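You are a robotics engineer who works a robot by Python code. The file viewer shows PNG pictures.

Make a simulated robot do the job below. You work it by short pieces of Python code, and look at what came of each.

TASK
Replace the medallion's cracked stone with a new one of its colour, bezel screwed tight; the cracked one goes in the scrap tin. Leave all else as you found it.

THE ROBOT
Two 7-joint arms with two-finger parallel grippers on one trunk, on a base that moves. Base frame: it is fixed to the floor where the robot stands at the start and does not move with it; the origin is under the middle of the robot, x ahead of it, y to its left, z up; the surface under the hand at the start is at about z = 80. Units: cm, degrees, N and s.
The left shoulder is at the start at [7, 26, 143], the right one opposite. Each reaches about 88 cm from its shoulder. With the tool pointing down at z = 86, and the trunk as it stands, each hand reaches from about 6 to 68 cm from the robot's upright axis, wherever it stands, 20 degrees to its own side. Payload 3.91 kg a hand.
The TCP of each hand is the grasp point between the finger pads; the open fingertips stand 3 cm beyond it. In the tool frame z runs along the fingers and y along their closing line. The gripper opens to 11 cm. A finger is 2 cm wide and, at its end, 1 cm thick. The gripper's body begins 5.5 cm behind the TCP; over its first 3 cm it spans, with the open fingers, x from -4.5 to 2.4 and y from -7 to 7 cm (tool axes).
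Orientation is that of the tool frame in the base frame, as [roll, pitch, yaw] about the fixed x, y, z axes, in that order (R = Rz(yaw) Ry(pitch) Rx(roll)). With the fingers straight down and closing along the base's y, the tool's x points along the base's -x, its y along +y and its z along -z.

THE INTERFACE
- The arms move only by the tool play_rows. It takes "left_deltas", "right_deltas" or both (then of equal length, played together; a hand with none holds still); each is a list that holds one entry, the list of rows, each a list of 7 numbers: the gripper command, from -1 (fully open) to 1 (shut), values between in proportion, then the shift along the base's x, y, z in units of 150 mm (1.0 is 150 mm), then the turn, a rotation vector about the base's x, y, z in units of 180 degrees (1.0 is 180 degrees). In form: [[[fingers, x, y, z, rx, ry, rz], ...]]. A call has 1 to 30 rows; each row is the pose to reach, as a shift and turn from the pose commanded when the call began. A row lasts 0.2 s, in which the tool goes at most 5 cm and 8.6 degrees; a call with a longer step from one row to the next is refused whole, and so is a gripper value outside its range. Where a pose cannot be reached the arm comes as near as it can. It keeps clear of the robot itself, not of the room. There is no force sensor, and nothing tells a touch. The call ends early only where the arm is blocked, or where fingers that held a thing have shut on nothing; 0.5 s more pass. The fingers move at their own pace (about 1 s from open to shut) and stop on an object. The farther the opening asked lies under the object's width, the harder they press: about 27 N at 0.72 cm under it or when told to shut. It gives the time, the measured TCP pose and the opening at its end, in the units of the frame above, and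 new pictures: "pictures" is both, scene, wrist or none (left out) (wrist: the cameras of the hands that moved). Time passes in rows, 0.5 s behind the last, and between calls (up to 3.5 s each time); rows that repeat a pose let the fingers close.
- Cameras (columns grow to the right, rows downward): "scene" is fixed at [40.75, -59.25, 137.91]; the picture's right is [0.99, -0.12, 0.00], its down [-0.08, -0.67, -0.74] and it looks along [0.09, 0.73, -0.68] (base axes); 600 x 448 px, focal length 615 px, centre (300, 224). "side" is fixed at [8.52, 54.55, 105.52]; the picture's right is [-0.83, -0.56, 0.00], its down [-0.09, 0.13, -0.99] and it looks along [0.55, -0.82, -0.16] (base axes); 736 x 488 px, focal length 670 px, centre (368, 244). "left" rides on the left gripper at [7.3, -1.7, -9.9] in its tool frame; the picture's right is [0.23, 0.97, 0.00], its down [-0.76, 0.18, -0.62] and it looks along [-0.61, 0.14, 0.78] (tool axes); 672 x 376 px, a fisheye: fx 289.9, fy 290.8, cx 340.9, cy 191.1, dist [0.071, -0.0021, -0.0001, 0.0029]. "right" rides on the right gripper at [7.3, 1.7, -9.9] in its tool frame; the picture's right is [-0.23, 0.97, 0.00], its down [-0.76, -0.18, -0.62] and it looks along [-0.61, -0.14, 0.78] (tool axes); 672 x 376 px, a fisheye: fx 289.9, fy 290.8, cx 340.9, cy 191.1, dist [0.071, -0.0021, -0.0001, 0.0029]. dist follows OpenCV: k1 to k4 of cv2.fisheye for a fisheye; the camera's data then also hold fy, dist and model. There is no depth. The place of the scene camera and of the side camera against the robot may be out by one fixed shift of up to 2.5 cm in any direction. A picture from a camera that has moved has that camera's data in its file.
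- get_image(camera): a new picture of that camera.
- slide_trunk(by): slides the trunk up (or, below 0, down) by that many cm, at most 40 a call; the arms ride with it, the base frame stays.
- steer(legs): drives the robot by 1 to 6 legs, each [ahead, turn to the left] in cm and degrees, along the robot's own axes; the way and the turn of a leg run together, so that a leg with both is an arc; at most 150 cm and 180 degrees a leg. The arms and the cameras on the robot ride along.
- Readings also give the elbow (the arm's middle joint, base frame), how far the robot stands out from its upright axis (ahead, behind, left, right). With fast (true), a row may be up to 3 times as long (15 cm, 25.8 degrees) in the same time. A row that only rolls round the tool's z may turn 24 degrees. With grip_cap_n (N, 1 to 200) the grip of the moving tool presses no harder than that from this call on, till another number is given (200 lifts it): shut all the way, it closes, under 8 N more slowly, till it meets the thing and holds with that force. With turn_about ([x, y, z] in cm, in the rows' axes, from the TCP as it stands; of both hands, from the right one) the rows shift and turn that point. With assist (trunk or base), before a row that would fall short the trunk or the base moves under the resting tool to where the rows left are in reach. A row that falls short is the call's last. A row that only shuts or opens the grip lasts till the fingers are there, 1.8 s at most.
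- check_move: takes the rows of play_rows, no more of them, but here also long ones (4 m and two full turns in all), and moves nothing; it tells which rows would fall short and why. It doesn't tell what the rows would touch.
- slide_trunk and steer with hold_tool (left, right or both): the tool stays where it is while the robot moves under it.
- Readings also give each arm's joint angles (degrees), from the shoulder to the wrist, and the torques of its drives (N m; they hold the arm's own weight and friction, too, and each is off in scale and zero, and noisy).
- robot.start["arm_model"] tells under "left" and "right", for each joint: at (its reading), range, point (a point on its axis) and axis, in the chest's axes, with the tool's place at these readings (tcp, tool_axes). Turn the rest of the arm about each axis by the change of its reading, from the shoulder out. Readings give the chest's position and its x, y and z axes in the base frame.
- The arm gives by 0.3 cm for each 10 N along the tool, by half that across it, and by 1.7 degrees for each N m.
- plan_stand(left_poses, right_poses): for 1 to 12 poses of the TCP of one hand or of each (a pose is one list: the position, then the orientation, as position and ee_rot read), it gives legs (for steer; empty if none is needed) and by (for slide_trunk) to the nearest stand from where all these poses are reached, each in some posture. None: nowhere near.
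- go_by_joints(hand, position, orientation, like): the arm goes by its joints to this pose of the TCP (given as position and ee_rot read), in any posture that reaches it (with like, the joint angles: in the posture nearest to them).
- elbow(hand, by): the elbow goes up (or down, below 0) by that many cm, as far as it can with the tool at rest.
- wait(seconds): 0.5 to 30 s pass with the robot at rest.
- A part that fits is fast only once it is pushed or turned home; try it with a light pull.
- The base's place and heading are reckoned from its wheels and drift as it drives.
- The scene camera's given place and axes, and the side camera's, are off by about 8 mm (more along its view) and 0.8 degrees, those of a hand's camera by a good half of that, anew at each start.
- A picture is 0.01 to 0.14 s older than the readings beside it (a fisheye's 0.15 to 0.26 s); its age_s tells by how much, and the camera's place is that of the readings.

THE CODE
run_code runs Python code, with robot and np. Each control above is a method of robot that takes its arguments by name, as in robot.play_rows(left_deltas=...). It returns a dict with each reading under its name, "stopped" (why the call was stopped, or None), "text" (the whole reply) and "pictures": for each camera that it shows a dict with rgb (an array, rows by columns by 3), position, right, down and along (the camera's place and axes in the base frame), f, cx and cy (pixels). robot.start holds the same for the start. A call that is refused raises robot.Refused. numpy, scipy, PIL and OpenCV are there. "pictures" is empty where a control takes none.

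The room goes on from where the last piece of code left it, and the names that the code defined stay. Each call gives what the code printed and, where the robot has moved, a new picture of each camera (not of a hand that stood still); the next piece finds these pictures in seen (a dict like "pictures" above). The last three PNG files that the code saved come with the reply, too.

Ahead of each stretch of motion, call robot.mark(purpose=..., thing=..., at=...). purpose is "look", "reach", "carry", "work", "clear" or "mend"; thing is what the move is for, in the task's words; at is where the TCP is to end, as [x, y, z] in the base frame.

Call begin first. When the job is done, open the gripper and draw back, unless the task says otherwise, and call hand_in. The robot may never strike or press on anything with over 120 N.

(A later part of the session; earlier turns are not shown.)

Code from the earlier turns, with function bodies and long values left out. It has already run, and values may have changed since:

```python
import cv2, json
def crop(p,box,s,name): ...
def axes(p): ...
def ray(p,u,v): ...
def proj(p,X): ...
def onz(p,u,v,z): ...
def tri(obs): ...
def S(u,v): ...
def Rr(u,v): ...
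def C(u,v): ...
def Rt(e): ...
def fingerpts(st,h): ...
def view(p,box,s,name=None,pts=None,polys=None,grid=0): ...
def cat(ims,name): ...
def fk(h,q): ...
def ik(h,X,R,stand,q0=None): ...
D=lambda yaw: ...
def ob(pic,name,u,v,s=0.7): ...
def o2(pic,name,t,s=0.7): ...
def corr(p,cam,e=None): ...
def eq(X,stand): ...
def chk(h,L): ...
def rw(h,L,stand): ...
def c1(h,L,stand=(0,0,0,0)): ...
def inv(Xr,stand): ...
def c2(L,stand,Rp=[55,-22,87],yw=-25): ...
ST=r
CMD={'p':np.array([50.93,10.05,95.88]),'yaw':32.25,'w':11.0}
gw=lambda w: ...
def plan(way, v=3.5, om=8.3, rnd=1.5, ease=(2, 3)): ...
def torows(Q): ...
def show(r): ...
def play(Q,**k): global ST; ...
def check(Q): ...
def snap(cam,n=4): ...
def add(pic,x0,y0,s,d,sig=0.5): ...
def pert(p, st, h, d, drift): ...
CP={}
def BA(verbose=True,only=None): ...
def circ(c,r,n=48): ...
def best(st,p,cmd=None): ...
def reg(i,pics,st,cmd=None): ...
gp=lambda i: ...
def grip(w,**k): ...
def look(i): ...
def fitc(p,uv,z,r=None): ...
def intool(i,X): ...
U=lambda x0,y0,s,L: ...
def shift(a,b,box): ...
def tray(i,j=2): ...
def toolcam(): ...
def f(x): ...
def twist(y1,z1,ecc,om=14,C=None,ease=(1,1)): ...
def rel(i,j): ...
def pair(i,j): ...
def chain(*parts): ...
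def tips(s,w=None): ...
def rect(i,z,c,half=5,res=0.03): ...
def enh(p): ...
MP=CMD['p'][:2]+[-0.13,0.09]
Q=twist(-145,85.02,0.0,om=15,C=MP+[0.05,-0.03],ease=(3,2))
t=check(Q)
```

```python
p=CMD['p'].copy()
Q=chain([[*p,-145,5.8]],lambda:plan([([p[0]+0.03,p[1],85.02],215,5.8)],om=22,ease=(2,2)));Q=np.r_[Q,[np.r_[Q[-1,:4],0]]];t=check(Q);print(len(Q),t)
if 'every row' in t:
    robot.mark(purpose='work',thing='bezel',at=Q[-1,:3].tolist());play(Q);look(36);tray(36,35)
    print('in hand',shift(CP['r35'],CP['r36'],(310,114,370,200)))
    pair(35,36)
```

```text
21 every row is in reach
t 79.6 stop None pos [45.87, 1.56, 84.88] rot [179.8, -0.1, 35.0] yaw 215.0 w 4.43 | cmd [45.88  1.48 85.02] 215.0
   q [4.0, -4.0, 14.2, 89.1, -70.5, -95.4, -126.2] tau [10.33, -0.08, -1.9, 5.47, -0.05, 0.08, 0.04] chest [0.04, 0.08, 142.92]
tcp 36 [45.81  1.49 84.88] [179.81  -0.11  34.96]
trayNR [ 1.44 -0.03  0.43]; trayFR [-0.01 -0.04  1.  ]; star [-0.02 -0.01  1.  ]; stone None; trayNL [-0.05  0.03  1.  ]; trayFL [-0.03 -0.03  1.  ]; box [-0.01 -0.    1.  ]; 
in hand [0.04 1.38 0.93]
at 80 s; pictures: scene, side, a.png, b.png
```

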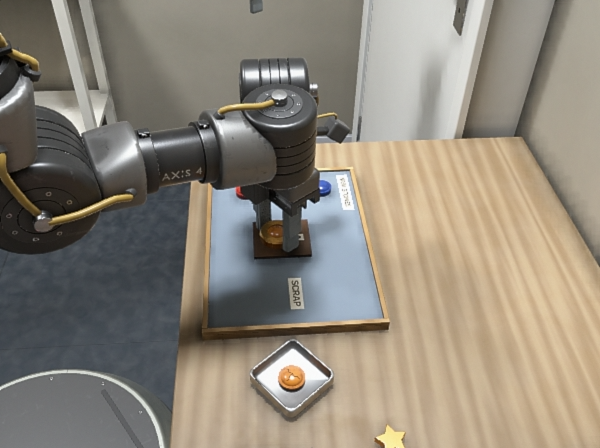

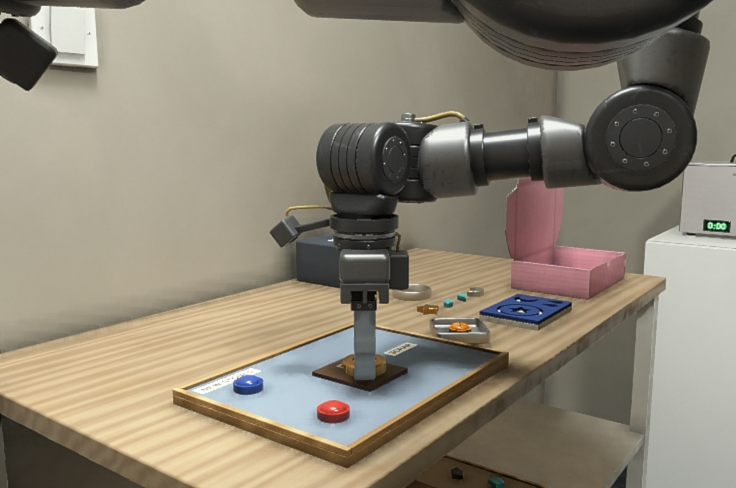

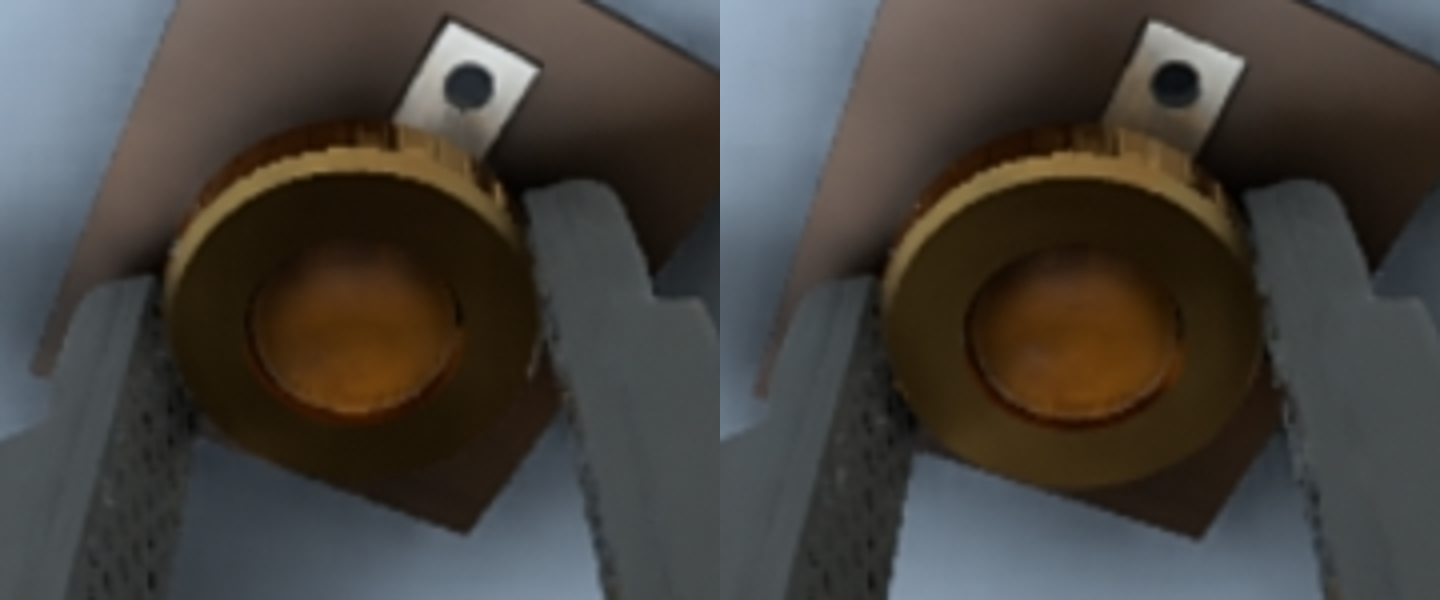

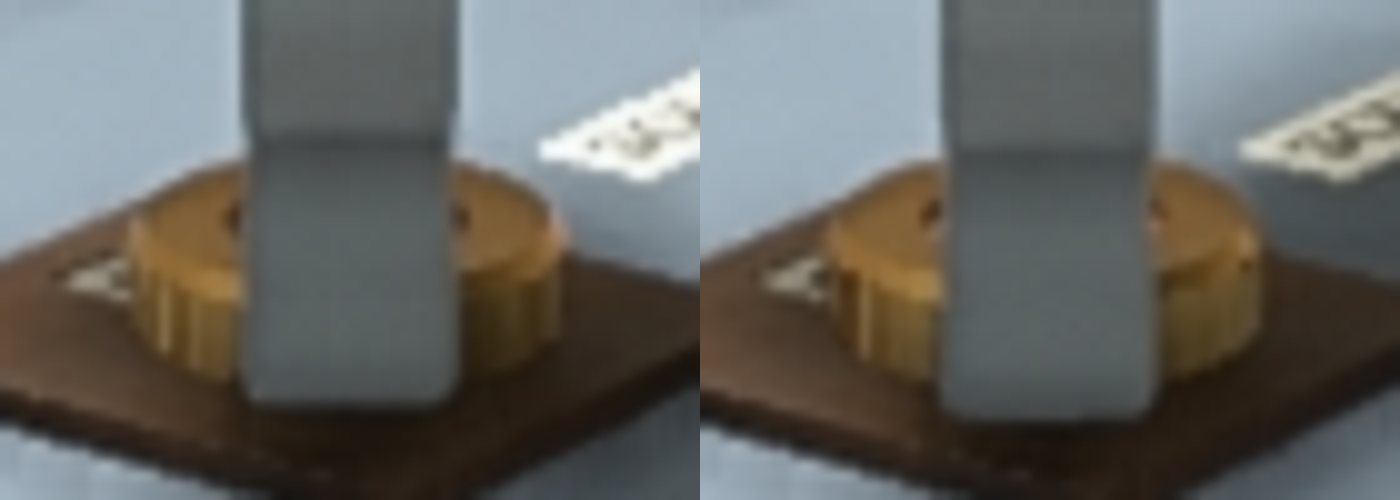

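```python
def traypose(pics,ref=36):
    A=[];b=[]
    for cam,key,box,z in(('side','si',(330,438,365,466),81.6),('side','si',(170,380,200,408),81.6),('scene','sc',(374,312,398,336),81.6)):
        g=lambda p:cv2.cvtColor(np.asarray(p['rgb']),cv2.COLOR_RGB2GRAY).astype(np.float32)
        T=g(CP[key+str(ref)])[box[1]:box[3],box[0]:box[2]];m=20;I=g(pics[cam])[box[1]-m:box[3]+m,box[0]-m:box[2]+m]
        M=cv2.matchTemplate(cv2.resize(I,None,fx=4,fy=4,interpolation=cv2.INTER_CUBIC),cv2.resize(T,None,fx=4,fy=4,interpolation=cv2.INTER_CUBIC),cv2.TM_CCOEFF_NORMED)
        _,q,_,loc=cv2.minMaxLoc(M);d=np.array(loc)/4-m;u=np.array([(box[0]+box[2])/2,(box[1]+box[3])/2])
        X0=onz(CP[key+str(ref)],*u,z)[:2]-[45.9,1.5];X1=onz(CP[key+str(ref)],*(u+d),z)[:2]-[45.9,1.5]
        A+=[[1,0,-X0[1]],[0,1,X0[0]]];b+=list(X1-X0)
    x=np.linalg.lstsq(np.array(A),np.array(b),rcond=None)[0];return np.r_[x[:2],np.degrees(x[2])],np.abs(b).max()
def tnow():
    r=traypose({c:snap(c,1) for c in('side','scene')});print('   tray',r);return r
robot.mark(purpose='work',thing='bezel',at=[45.88,1.48,84.8])
play(twist(8,84.84,0.0,om=15,ease=(2,1)));tp,mx=tnow()
for y in(-17,-42,-66,-90,-112,-130):
    if mx>0.3 or ST['right_joint torques'][6]>0.2 or ST['stopped']:break
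    play(twist(y,CMD['p'][2]-0.005,0.0,om=13,ease=(0,0)),grip_cap_n=7);tp,mx=tnow()
look(37)
cat([view(enh(CP['r%d'%i]),(305,130,375,195),6) for i in(3,11,36,37)],'a.png')
cat([view(CP['si%d'%k],(338,342,392,384),8) for k in(3,4,11,37)],'b.png')
```

```text
t 83.2 stop None pos [45.95, 1.51, 84.83] rot [179.6, 0.0, -172.4] yaw 7.6 w 4.42 | cmd [45.88  1.48 84.84] 8.0
   q [-1.6, 1.3, -10.4, 95.3, 19.4, -93.5, 15.6] tau [8.13, -0.82, -0.68, 5.2, -0.04, -0.01, 0.08] chest [0.0, 0.07, 142.92]
   tray (array([-0.01, -0.03,  0.01]), np.float64(0.04494734364652686))
t 84.1 stop None pos [45.98, 1.5, 84.82] rot [179.7, -0.1, 162.8] yaw -17.2 w 4.45 | cmd [45.88  1.48 84.84] -17.0
   q [-0.9, 1.8, -13.4, 94.6, 30.3, -93.5, 32.7] tau [7.82, -0.35, -0.64, 4.94, 0.05, 0.09, 0.04] chest [0.02, 0.08, 142.92]
   tray (array([-0.01, -0.03,  0.01]), np.float64(0.04494734364652686))
t 84.9 stop None pos [45.98, 1.49, 84.82] rot [179.7, -0.1, 137.7] yaw -42.3 w 4.45 | cmd [45.88  1.48 84.83] -42.0
   q [0.3, 2.5, -16.9, 93.5, 41.6, -93.8, 50.0] tau [9.36, -1.42, -0.54, 5.55, -0.08, 0.37, 0.14] chest [0.0, -0.14, 142.87]
   tray (array([-0.01, -0.03,  0.01]), np.float64(0.04494734364652686))
t 85.7 stop None pos [45.87, 1.49, 84.63] rot [-180.0, 0.0, 113.7] yaw -66.3 w 4.45 | cmd [45.88  1.48 84.83] -66.0
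   q [2.3, 3.0, -20.7, 91.4, 55.6, -94.4, 63.7] tau [11.52, -1.15, -1.04, 6.0, -0.16, 0.23, 0.08] chest [0.05, 0.15, 143.03]
   tray (array([ 0.02, -0.02,  0.  ]), np.float64(0.04104135420467259))
t 86.5 stop None pos [45.84, 1.51, 84.63] rot [179.9, 0.4, 90.0] yaw -90.0 w 4.45 | cmd [45.88  1.48 84.82] -90.0
   q [4.2, 3.6, -24.2, 89.5, 66.5, -95.0, 79.8] tau [11.89, -1.93, -0.12, 5.96, -0.06, 0.35, 0.12] chest [0.06, 0.12, 143.03]
   tray (array([ 0.02, -0.02,  0.  ]), np.float64(0.04104135420467259))
t 87.3 stop None pos [45.82, 1.5, 84.61] rot [179.8, 0.0, 68.2] yaw -111.8 w 4.45 | cmd [45.88  1.48 84.82] -112.0
   q [4.6, 3.0, -23.9, 88.7, 69.8, -94.7, 98.2] tau [9.08, -1.48, -0.41, 4.89, 0.02, 0.05, 0.16] chest [-0.03, -0.05, 143.04]
   tray (array([ 0.02, -0.02,  0.  ]), np.float64(0.04104135420467259))
t 88.2 stop None pos [45.74, 1.33, 84.63] rot [179.8, 0.1, 49.9] yaw -130.1 w 4.53 | cmd [45.88  1.48 84.81] -130.0
   q [4.7, 3.4, -24.5, 88.7, 71.0, -95.2, 115.7] tau [11.13, -0.43, -0.95, 5.93, 0.13, -0.09, 0.08] chest [0.05, -0.02, 142.91]
   tray (array([ 0.02, -0.02,  0.  ]), np.float64(0.04104135420467259))
tcp 37 [45.77  1.33 84.71] [179.89   0.14  49.78]
at 88 s; pictures: scene, right, side, a.png, b.png
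```

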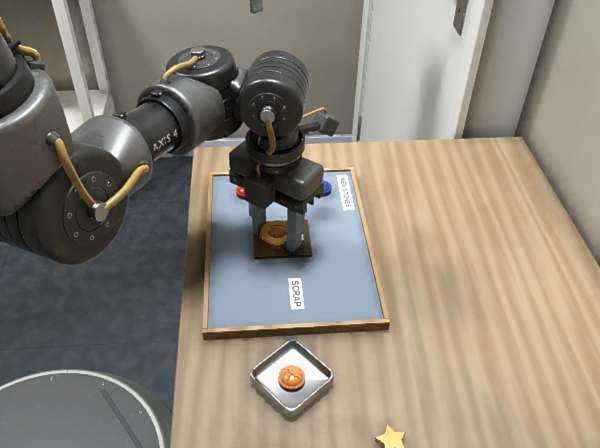

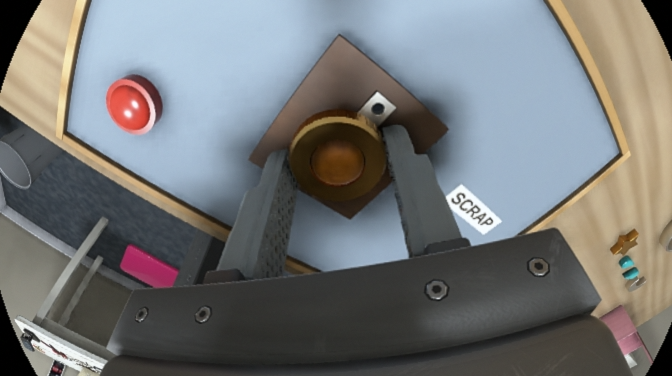

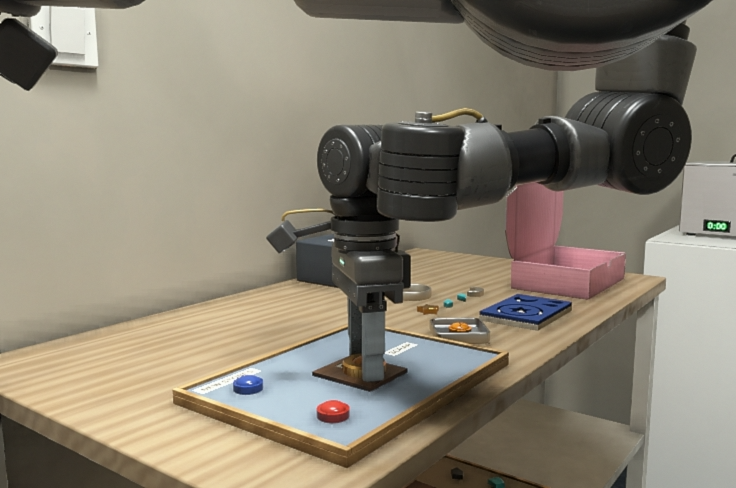

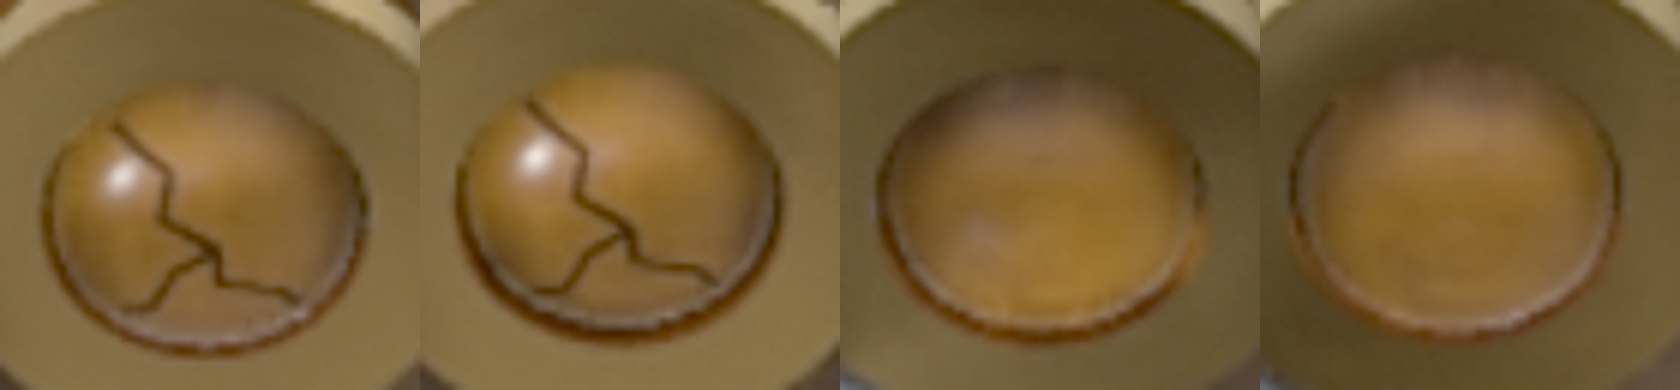

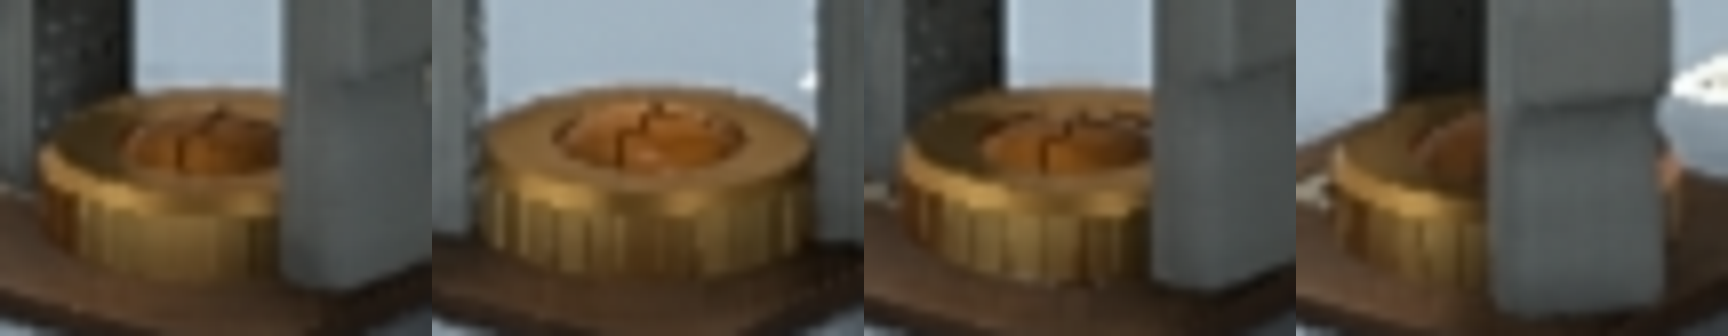

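```python
robot.mark(purpose='work',thing='bezel',at=CMD['p'].tolist())
Q=np.r_[[np.r_[CMD['p'],CMD['yaw'],0]],twist(-138,CMD['p'][2]-0.08,-0.18,om=3,ease=(0,0))]
play(Q,grip_cap_n=200);tp,mx=tnow();look(38)
pair(37,38)
```

```text
t 89.4 stop None pos [45.76, 1.58, 84.59] rot [179.8, 0.1, 42.2] yaw -137.8 w 4.42 | cmd [45.86  1.5  84.73] -138.0
   q [4.4, 3.1, -23.9, 88.8, 69.2, -94.9, 124.6] tau [11.0, -0.85, -0.4, 5.24, 0.05, 0.17, 0.18] chest [0.04, 0.01, 142.95]
   tray (array([ 0.06, -0.  , -0.14]), np.float64(0.10645835085690436))
tcp 38 [45.76  1.54 84.7 ] [179.89   0.12  42.17]
at 89 s; pictures: scene, right, side, a.png, b.png
```

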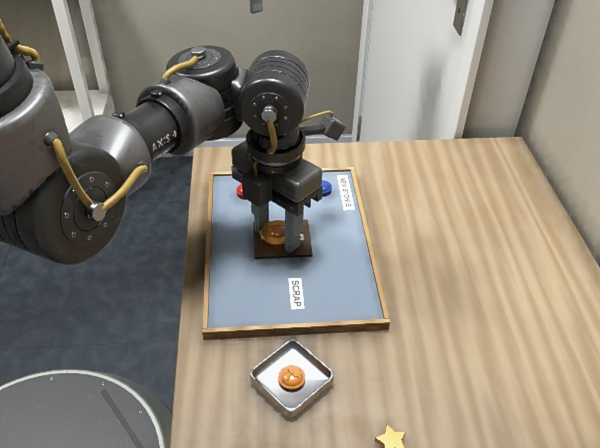

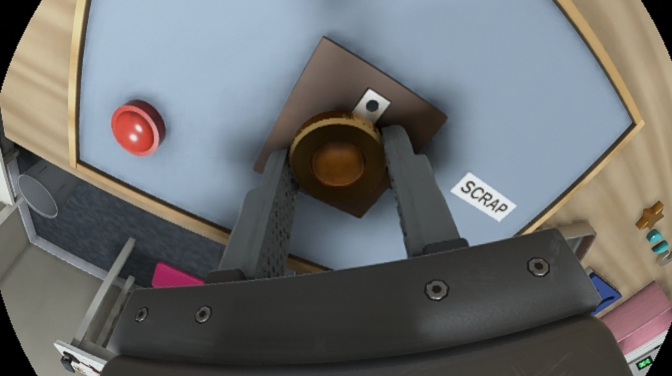

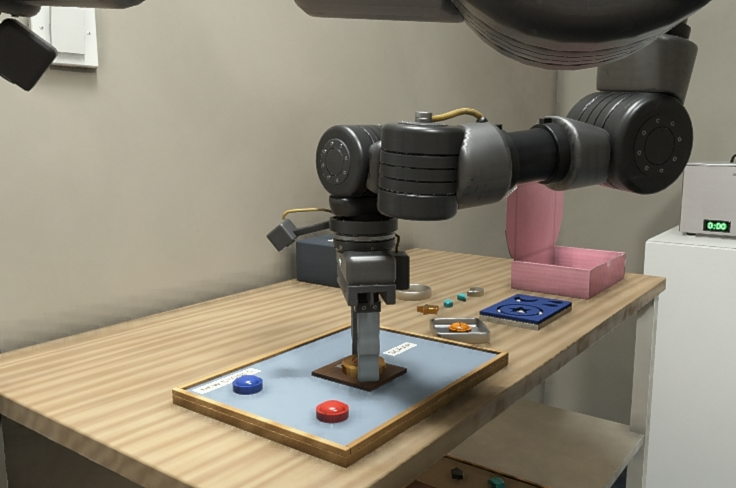

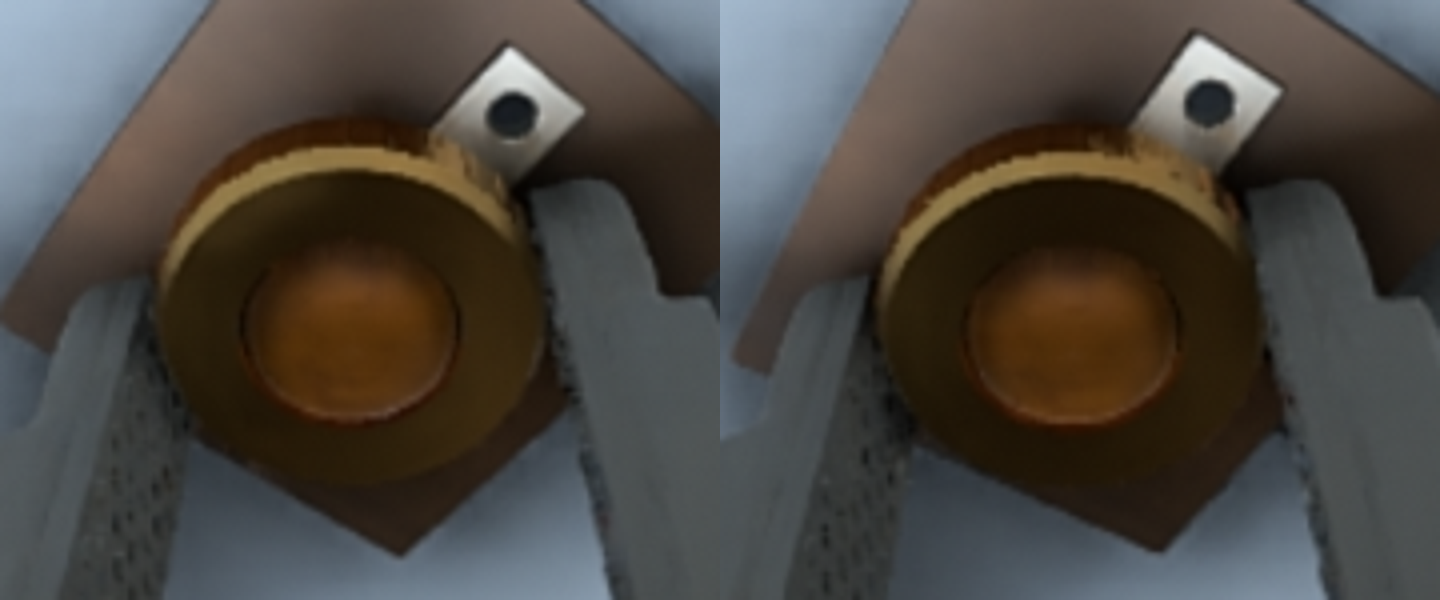

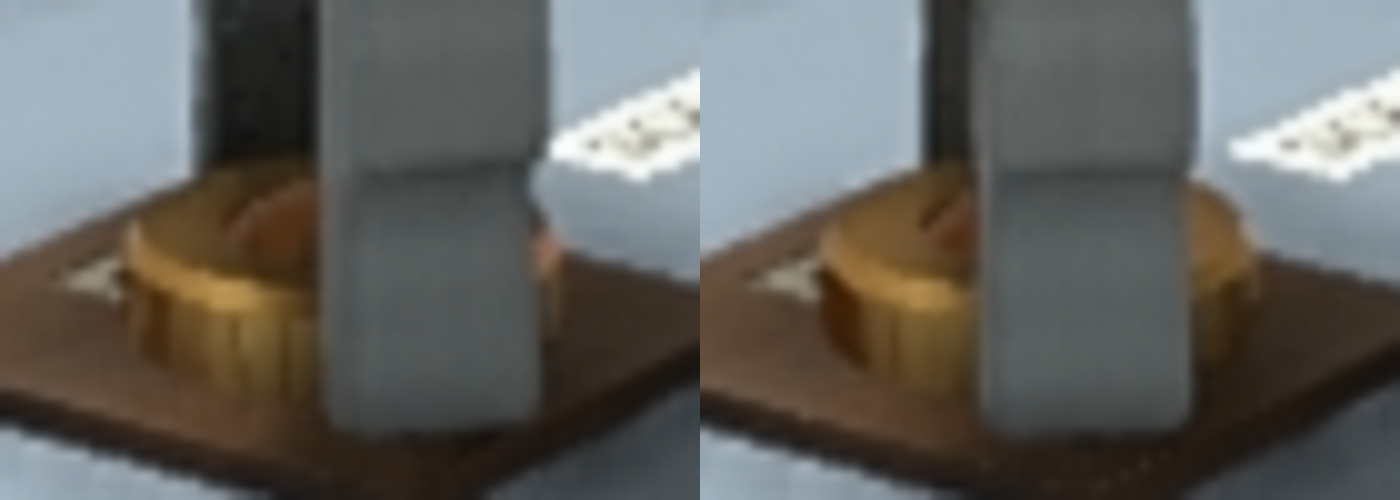

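```python
tp,mx=tnow()
robot.mark(purpose='work',thing='bezel',at=CMD['p'].tolist())
for y in(-145,-152,-160,-168):
    if tp[2]<-1.5 or ST['stopped'] or ST['right_width']>4.5:break
    Q=twist(y,CMD['p'][2],-0.12,om=4,ease=(0,0))
    play(Q);tp,mx=tnow()
look(39);pair(38,39)
```

```text
tray (array([ 0.06, -0.  , -0.14]), np.float64(0.10645835085690436))
t 90.4 stop None pos [45.75, 1.58, 84.58] rot [179.9, -0.1, 35.5] yaw -144.5 w 4.41 | cmd [45.85  1.51 84.73] -145.0
   q [4.9, 2.8, -24.1, 88.1, 72.3, -94.7, 128.4] tau [11.17, -0.79, 0.73, 5.32, 0.15, 0.78, 0.4] chest [-0.13, 0.04, 142.99]
   tray (array([ 0.06, -0.01, -0.29]), np.float64(0.13916758436891286))
t 91.2 stop None pos [45.81, 1.57, 84.69] rot [179.7, 0.3, 28.9] yaw -151.1 w 4.41 | cmd [45.85  1.52 84.73] -152.0
   q [4.5, 3.2, -24.0, 88.6, 69.2, -95.0, 138.0] tau [11.76, -0.61, -0.42, 5.58, 0.33, 0.03, 0.44] chest [0.06, 0.0, 143.08]
   tray (array([ 0.05,  0.04, -0.64]), np.float64(0.22878472405280093))
t 92.0 stop None pos [45.88, 1.68, 84.72] rot [179.9, 0.2, 20.4] yaw -159.6 w 4.41 | cmd [45.84  1.54 84.73] -160.0
   q [5.3, 2.8, -24.5, 87.6, 73.1, -95.0, 143.1] tau [9.59, -0.51, 0.29, 5.38, 0.3, 0.21, 0.32] chest [0.05, -0.04, 143.08]
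   tray (array([-0.01, -0.17, -5.44]), np.float64(1.6695885045941026))
tcp 39 [45.86  1.69 84.73] [179.94   0.14  20.39]
at 92 s; pictures: scene, right, side, a.png, b.png
```

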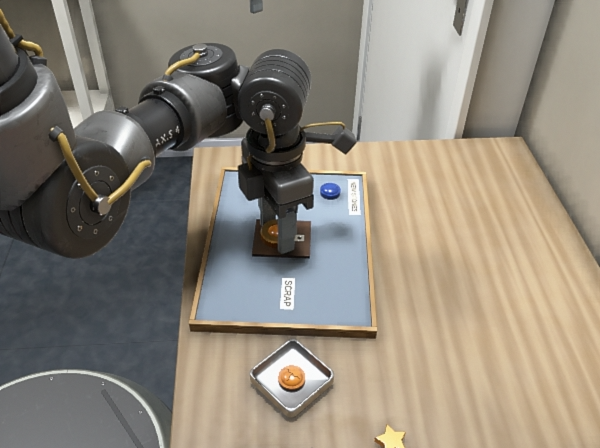

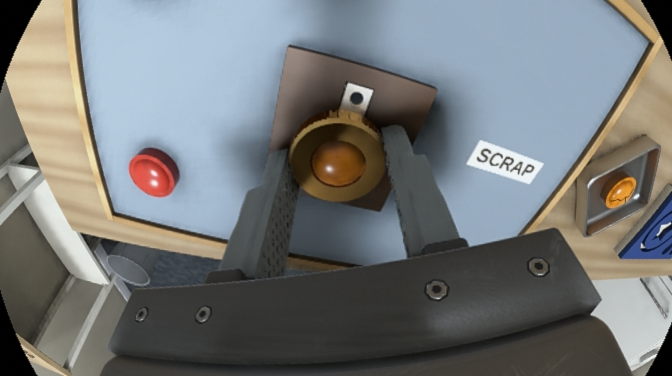

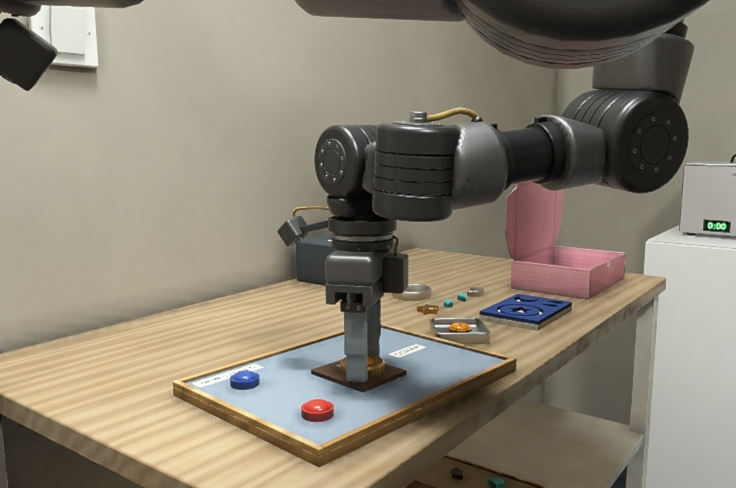

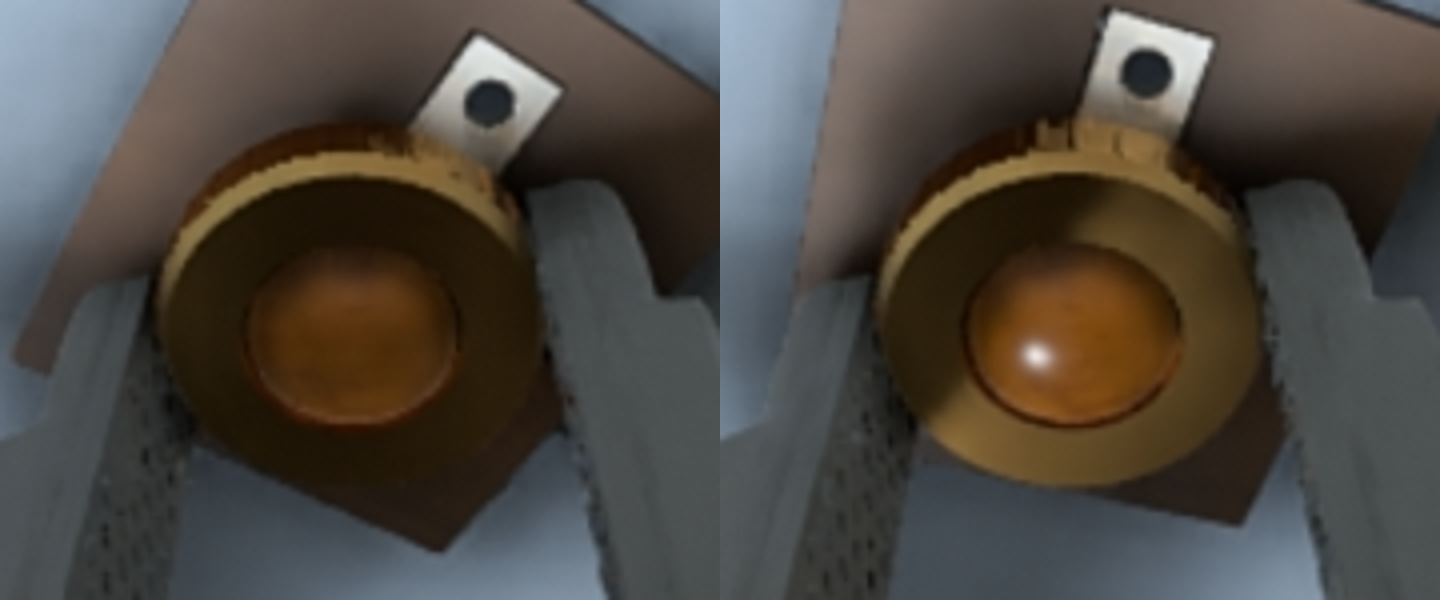

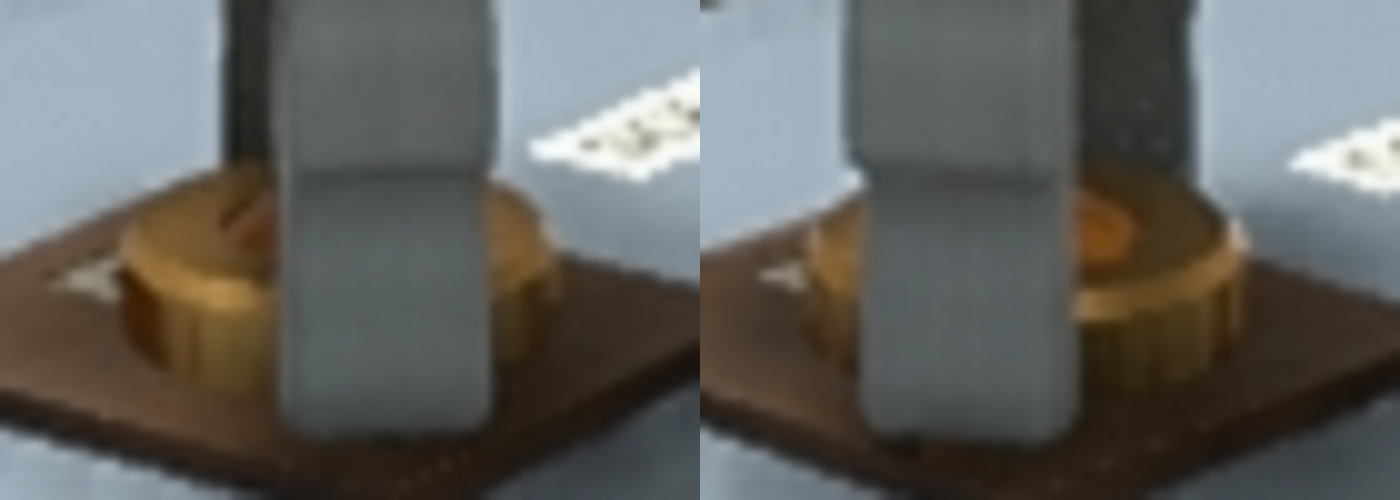

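```python
p=CMD['p']+[0,0,-0.3]
robot.mark(purpose='work',thing='bezel',at=p.tolist())
Q=chain([[*(p+[0,0,0.12]),-160,0],[*p,-160.5,0]],lambda:twist(-165,p[2],-0.12,om=2.3,ease=(0,0)));t=check(Q);print(t)
play(Q);tp,mx=tnow();look(40);print(traypose({'side':CP['si40'],'scene':CP['sc40']},39));pair(39,40)
```

```text
every row is in reach
t 93.2 stop None pos [45.85, 1.64, 84.71] rot [180.0, 0.0, 16.1] yaw -163.9 w 4.42 | cmd [45.84  1.55 84.43] -165.0
   q [4.8, 2.3, -22.9, 87.9, 70.3, -94.3, 148.6] tau [7.74, 1.1, -0.79, 3.77, 0.62, 0.18, 0.73] chest [-0.17, -0.05, 143.1]
   tray (array([-0.01, -0.21, -5.53]), np.float64(1.7056233272536616))
tcp 40 [45.84  1.68 84.74] [-179.97    0.01   16.05]
(array([-0.  , -0.01, -0.17]), np.float64(0.056132277417880516))
at 93 s; pictures: scene, right, side, a.png, b.png
```

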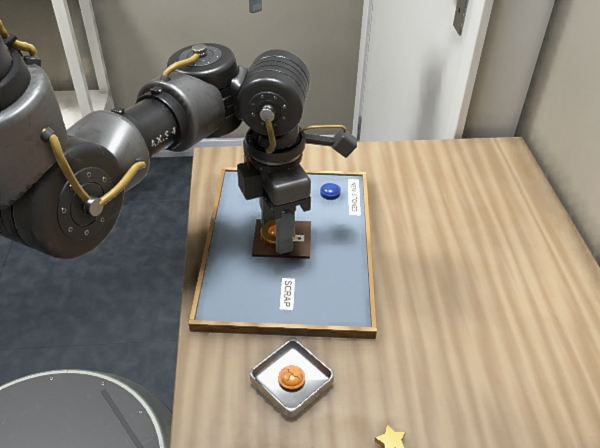

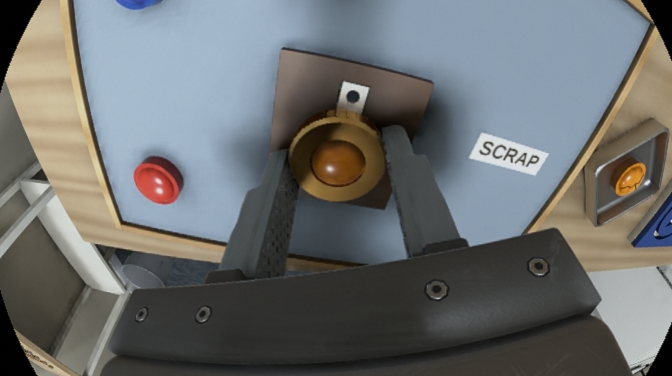

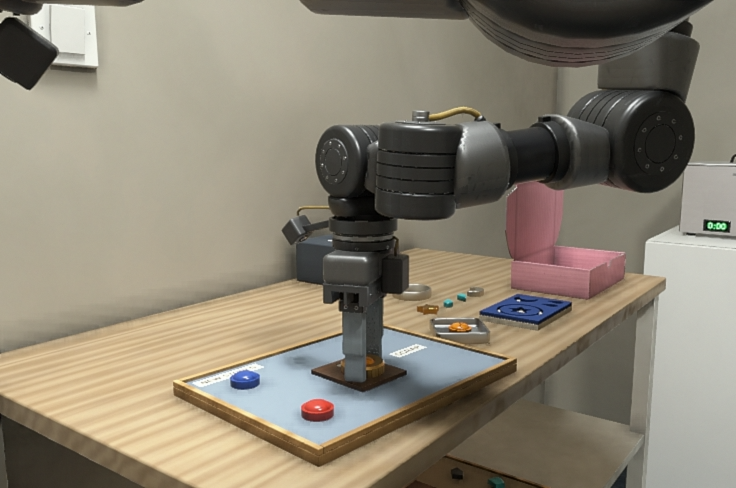

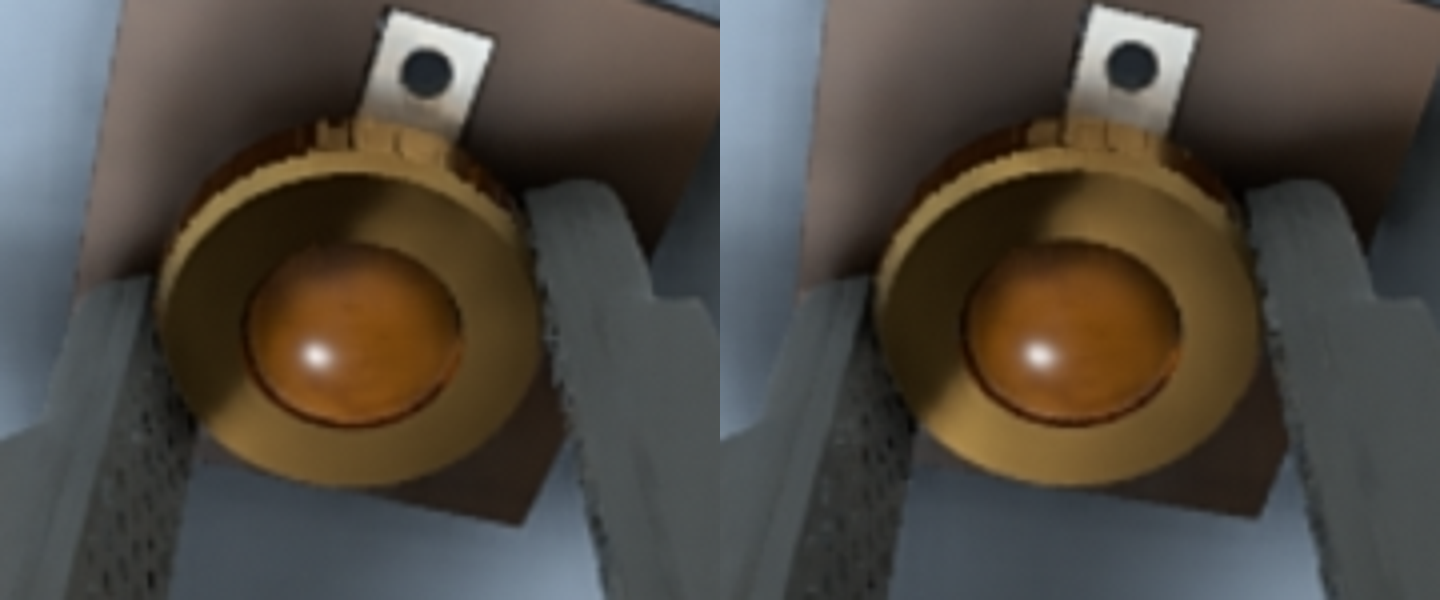

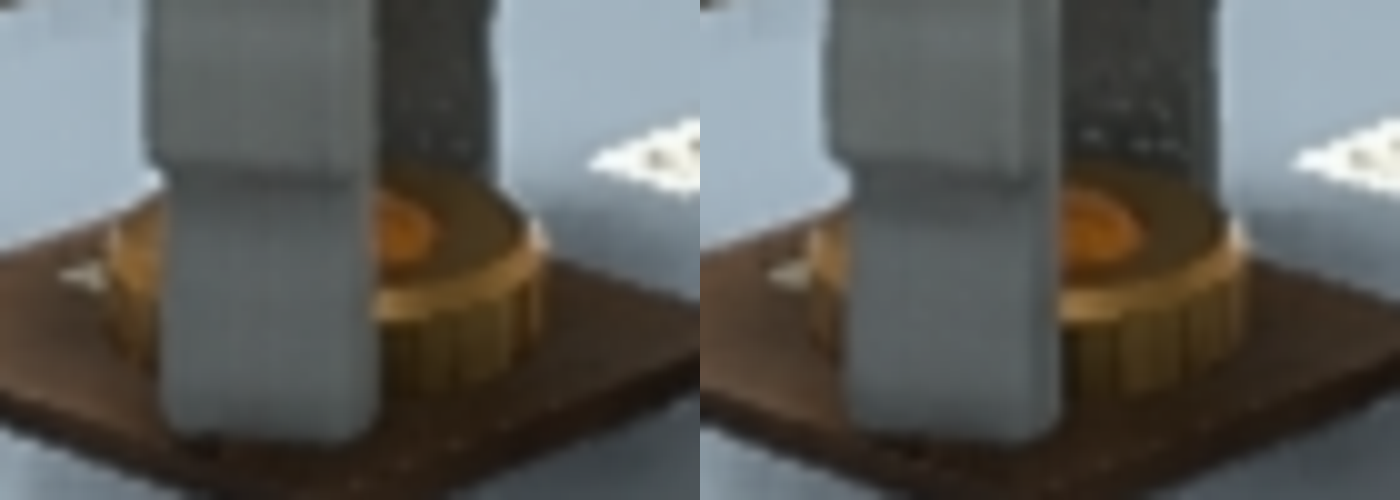

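```python
p=CMD['p'].copy()
for end,yw in(([47,-1,93],-140),([48,-2,92.5],-125),([48,-2,92],-110)):
    Q=chain([[p[0],p[1],84.72,-164.3,0],[p[0],p[1],84.72,-164.3,6.2]],lambda:plan([([p[0],p[1],87.5],-160,7.5),(end,yw,11)],v=2.2,rnd=1.5,ease=(1,2)));t=check(Q);print(end,t)
    if 'every row' in t:break
if 'every row' in t:
    robot.mark(purpose='clear',thing='bezel',at=end);play(Q)
```

```text
[47, -1, 93] every row is in reach
t 95.4 stop None pos [46.98, -0.89, 92.97] rot [179.5, 0.2, 39.7] yaw -140.3 w 11.0 | cmd [47. -1. 93.] -140.0
   q [8.4, 20.7, -38.3, 107.0, 63.5, -113.8, 148.7] tau [10.1, 2.54, 2.27, 4.96, 0.06, -0.02, 0.06] chest [0.0, 0.06, 143.06]
at 95 s; pictures: scene, right, side
```

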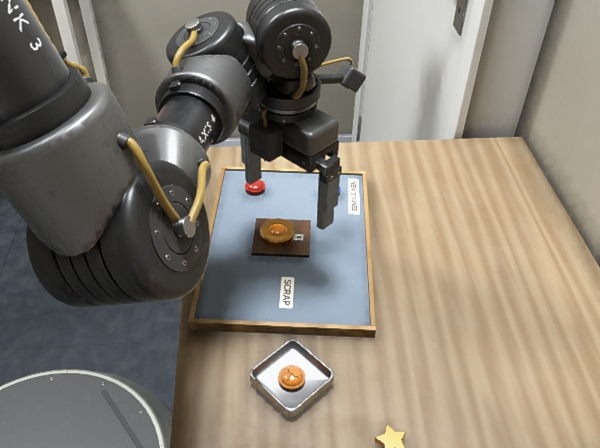

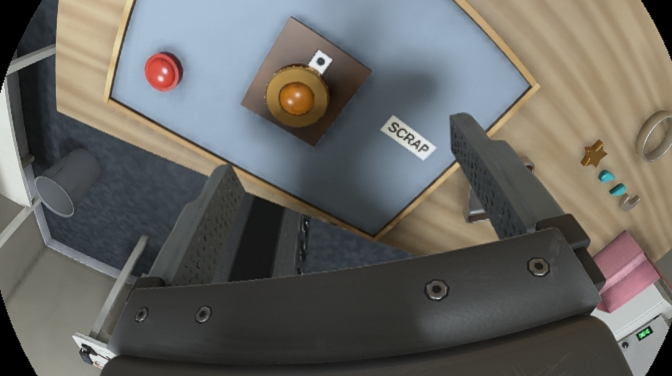

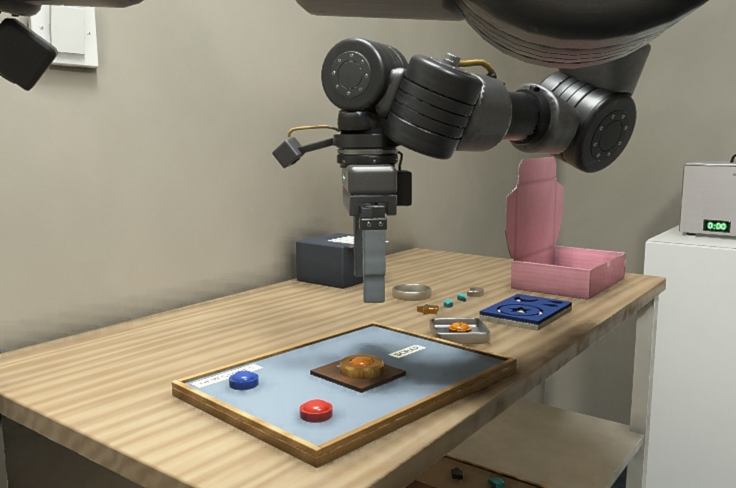

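```python
look(41)
cat([view(CP['si%d'%k],(305,340,415,400),7) for k in(2,41)],'a.png')
cat([view(CP['r41'],(235,10,380,150),5),view(CP['sc41'],(240,330,345,425),7)],'b.png')
print(traypose({'side':CP['si41'],'scene':CP['sc41']},2))
print('tin',shift(CP['sc2'],CP['sc41'],(245,365,268,395)),shift(CP['sc2'],CP['sc41'],(280,400,305,422)))
```

```text
tcp 41 [46.95 -0.89 92.97] [179.5    0.22  39.75]
(array([-0.11, -0.25, -4.46]), np.float64(1.8258326774805482))
tin [0.01 0.02 1.  ] [0.01 0.06 0.99]
at 95 s; pictures: a.png, b.png
```

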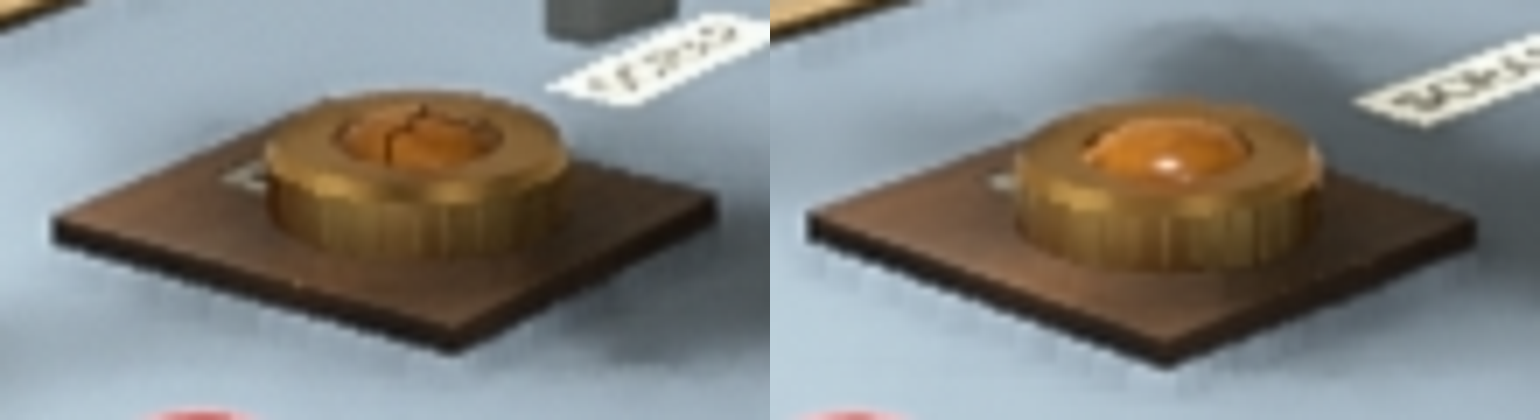

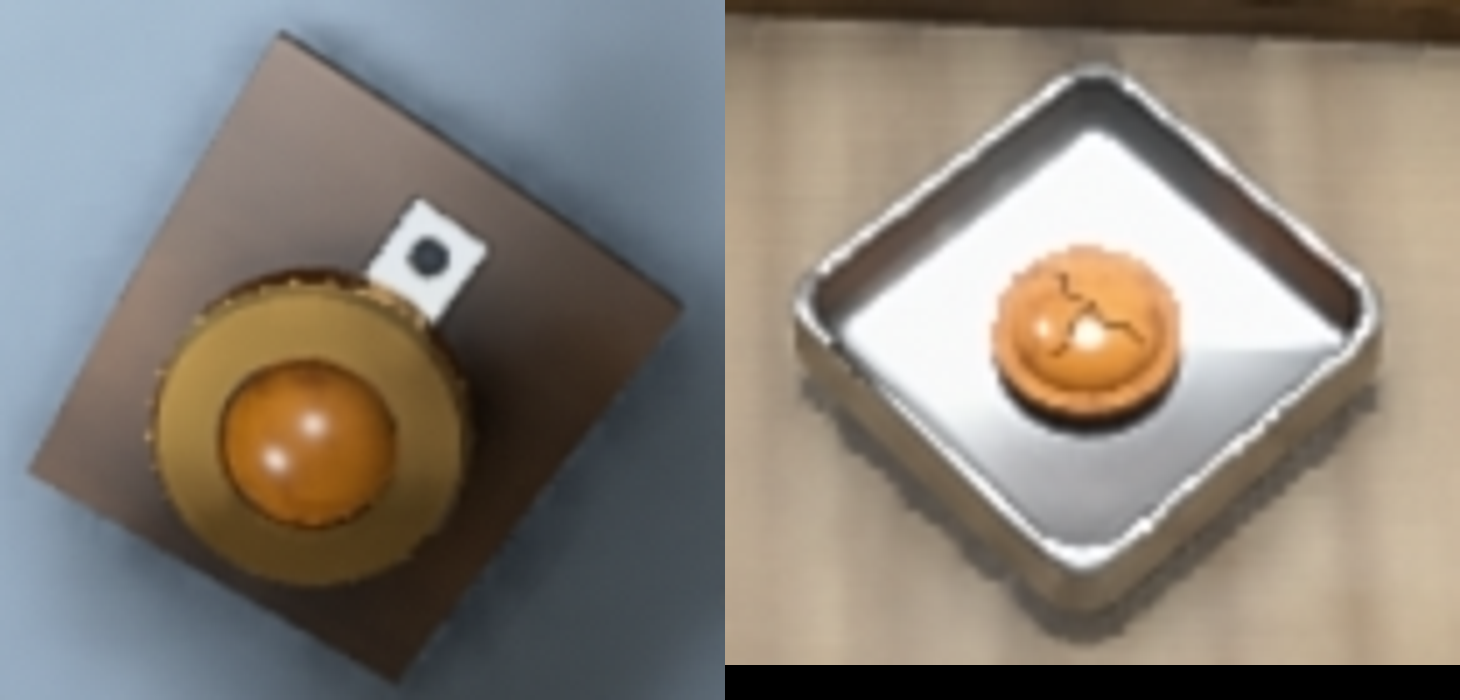

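Request:
hand_in()

```text
Handed in.
```

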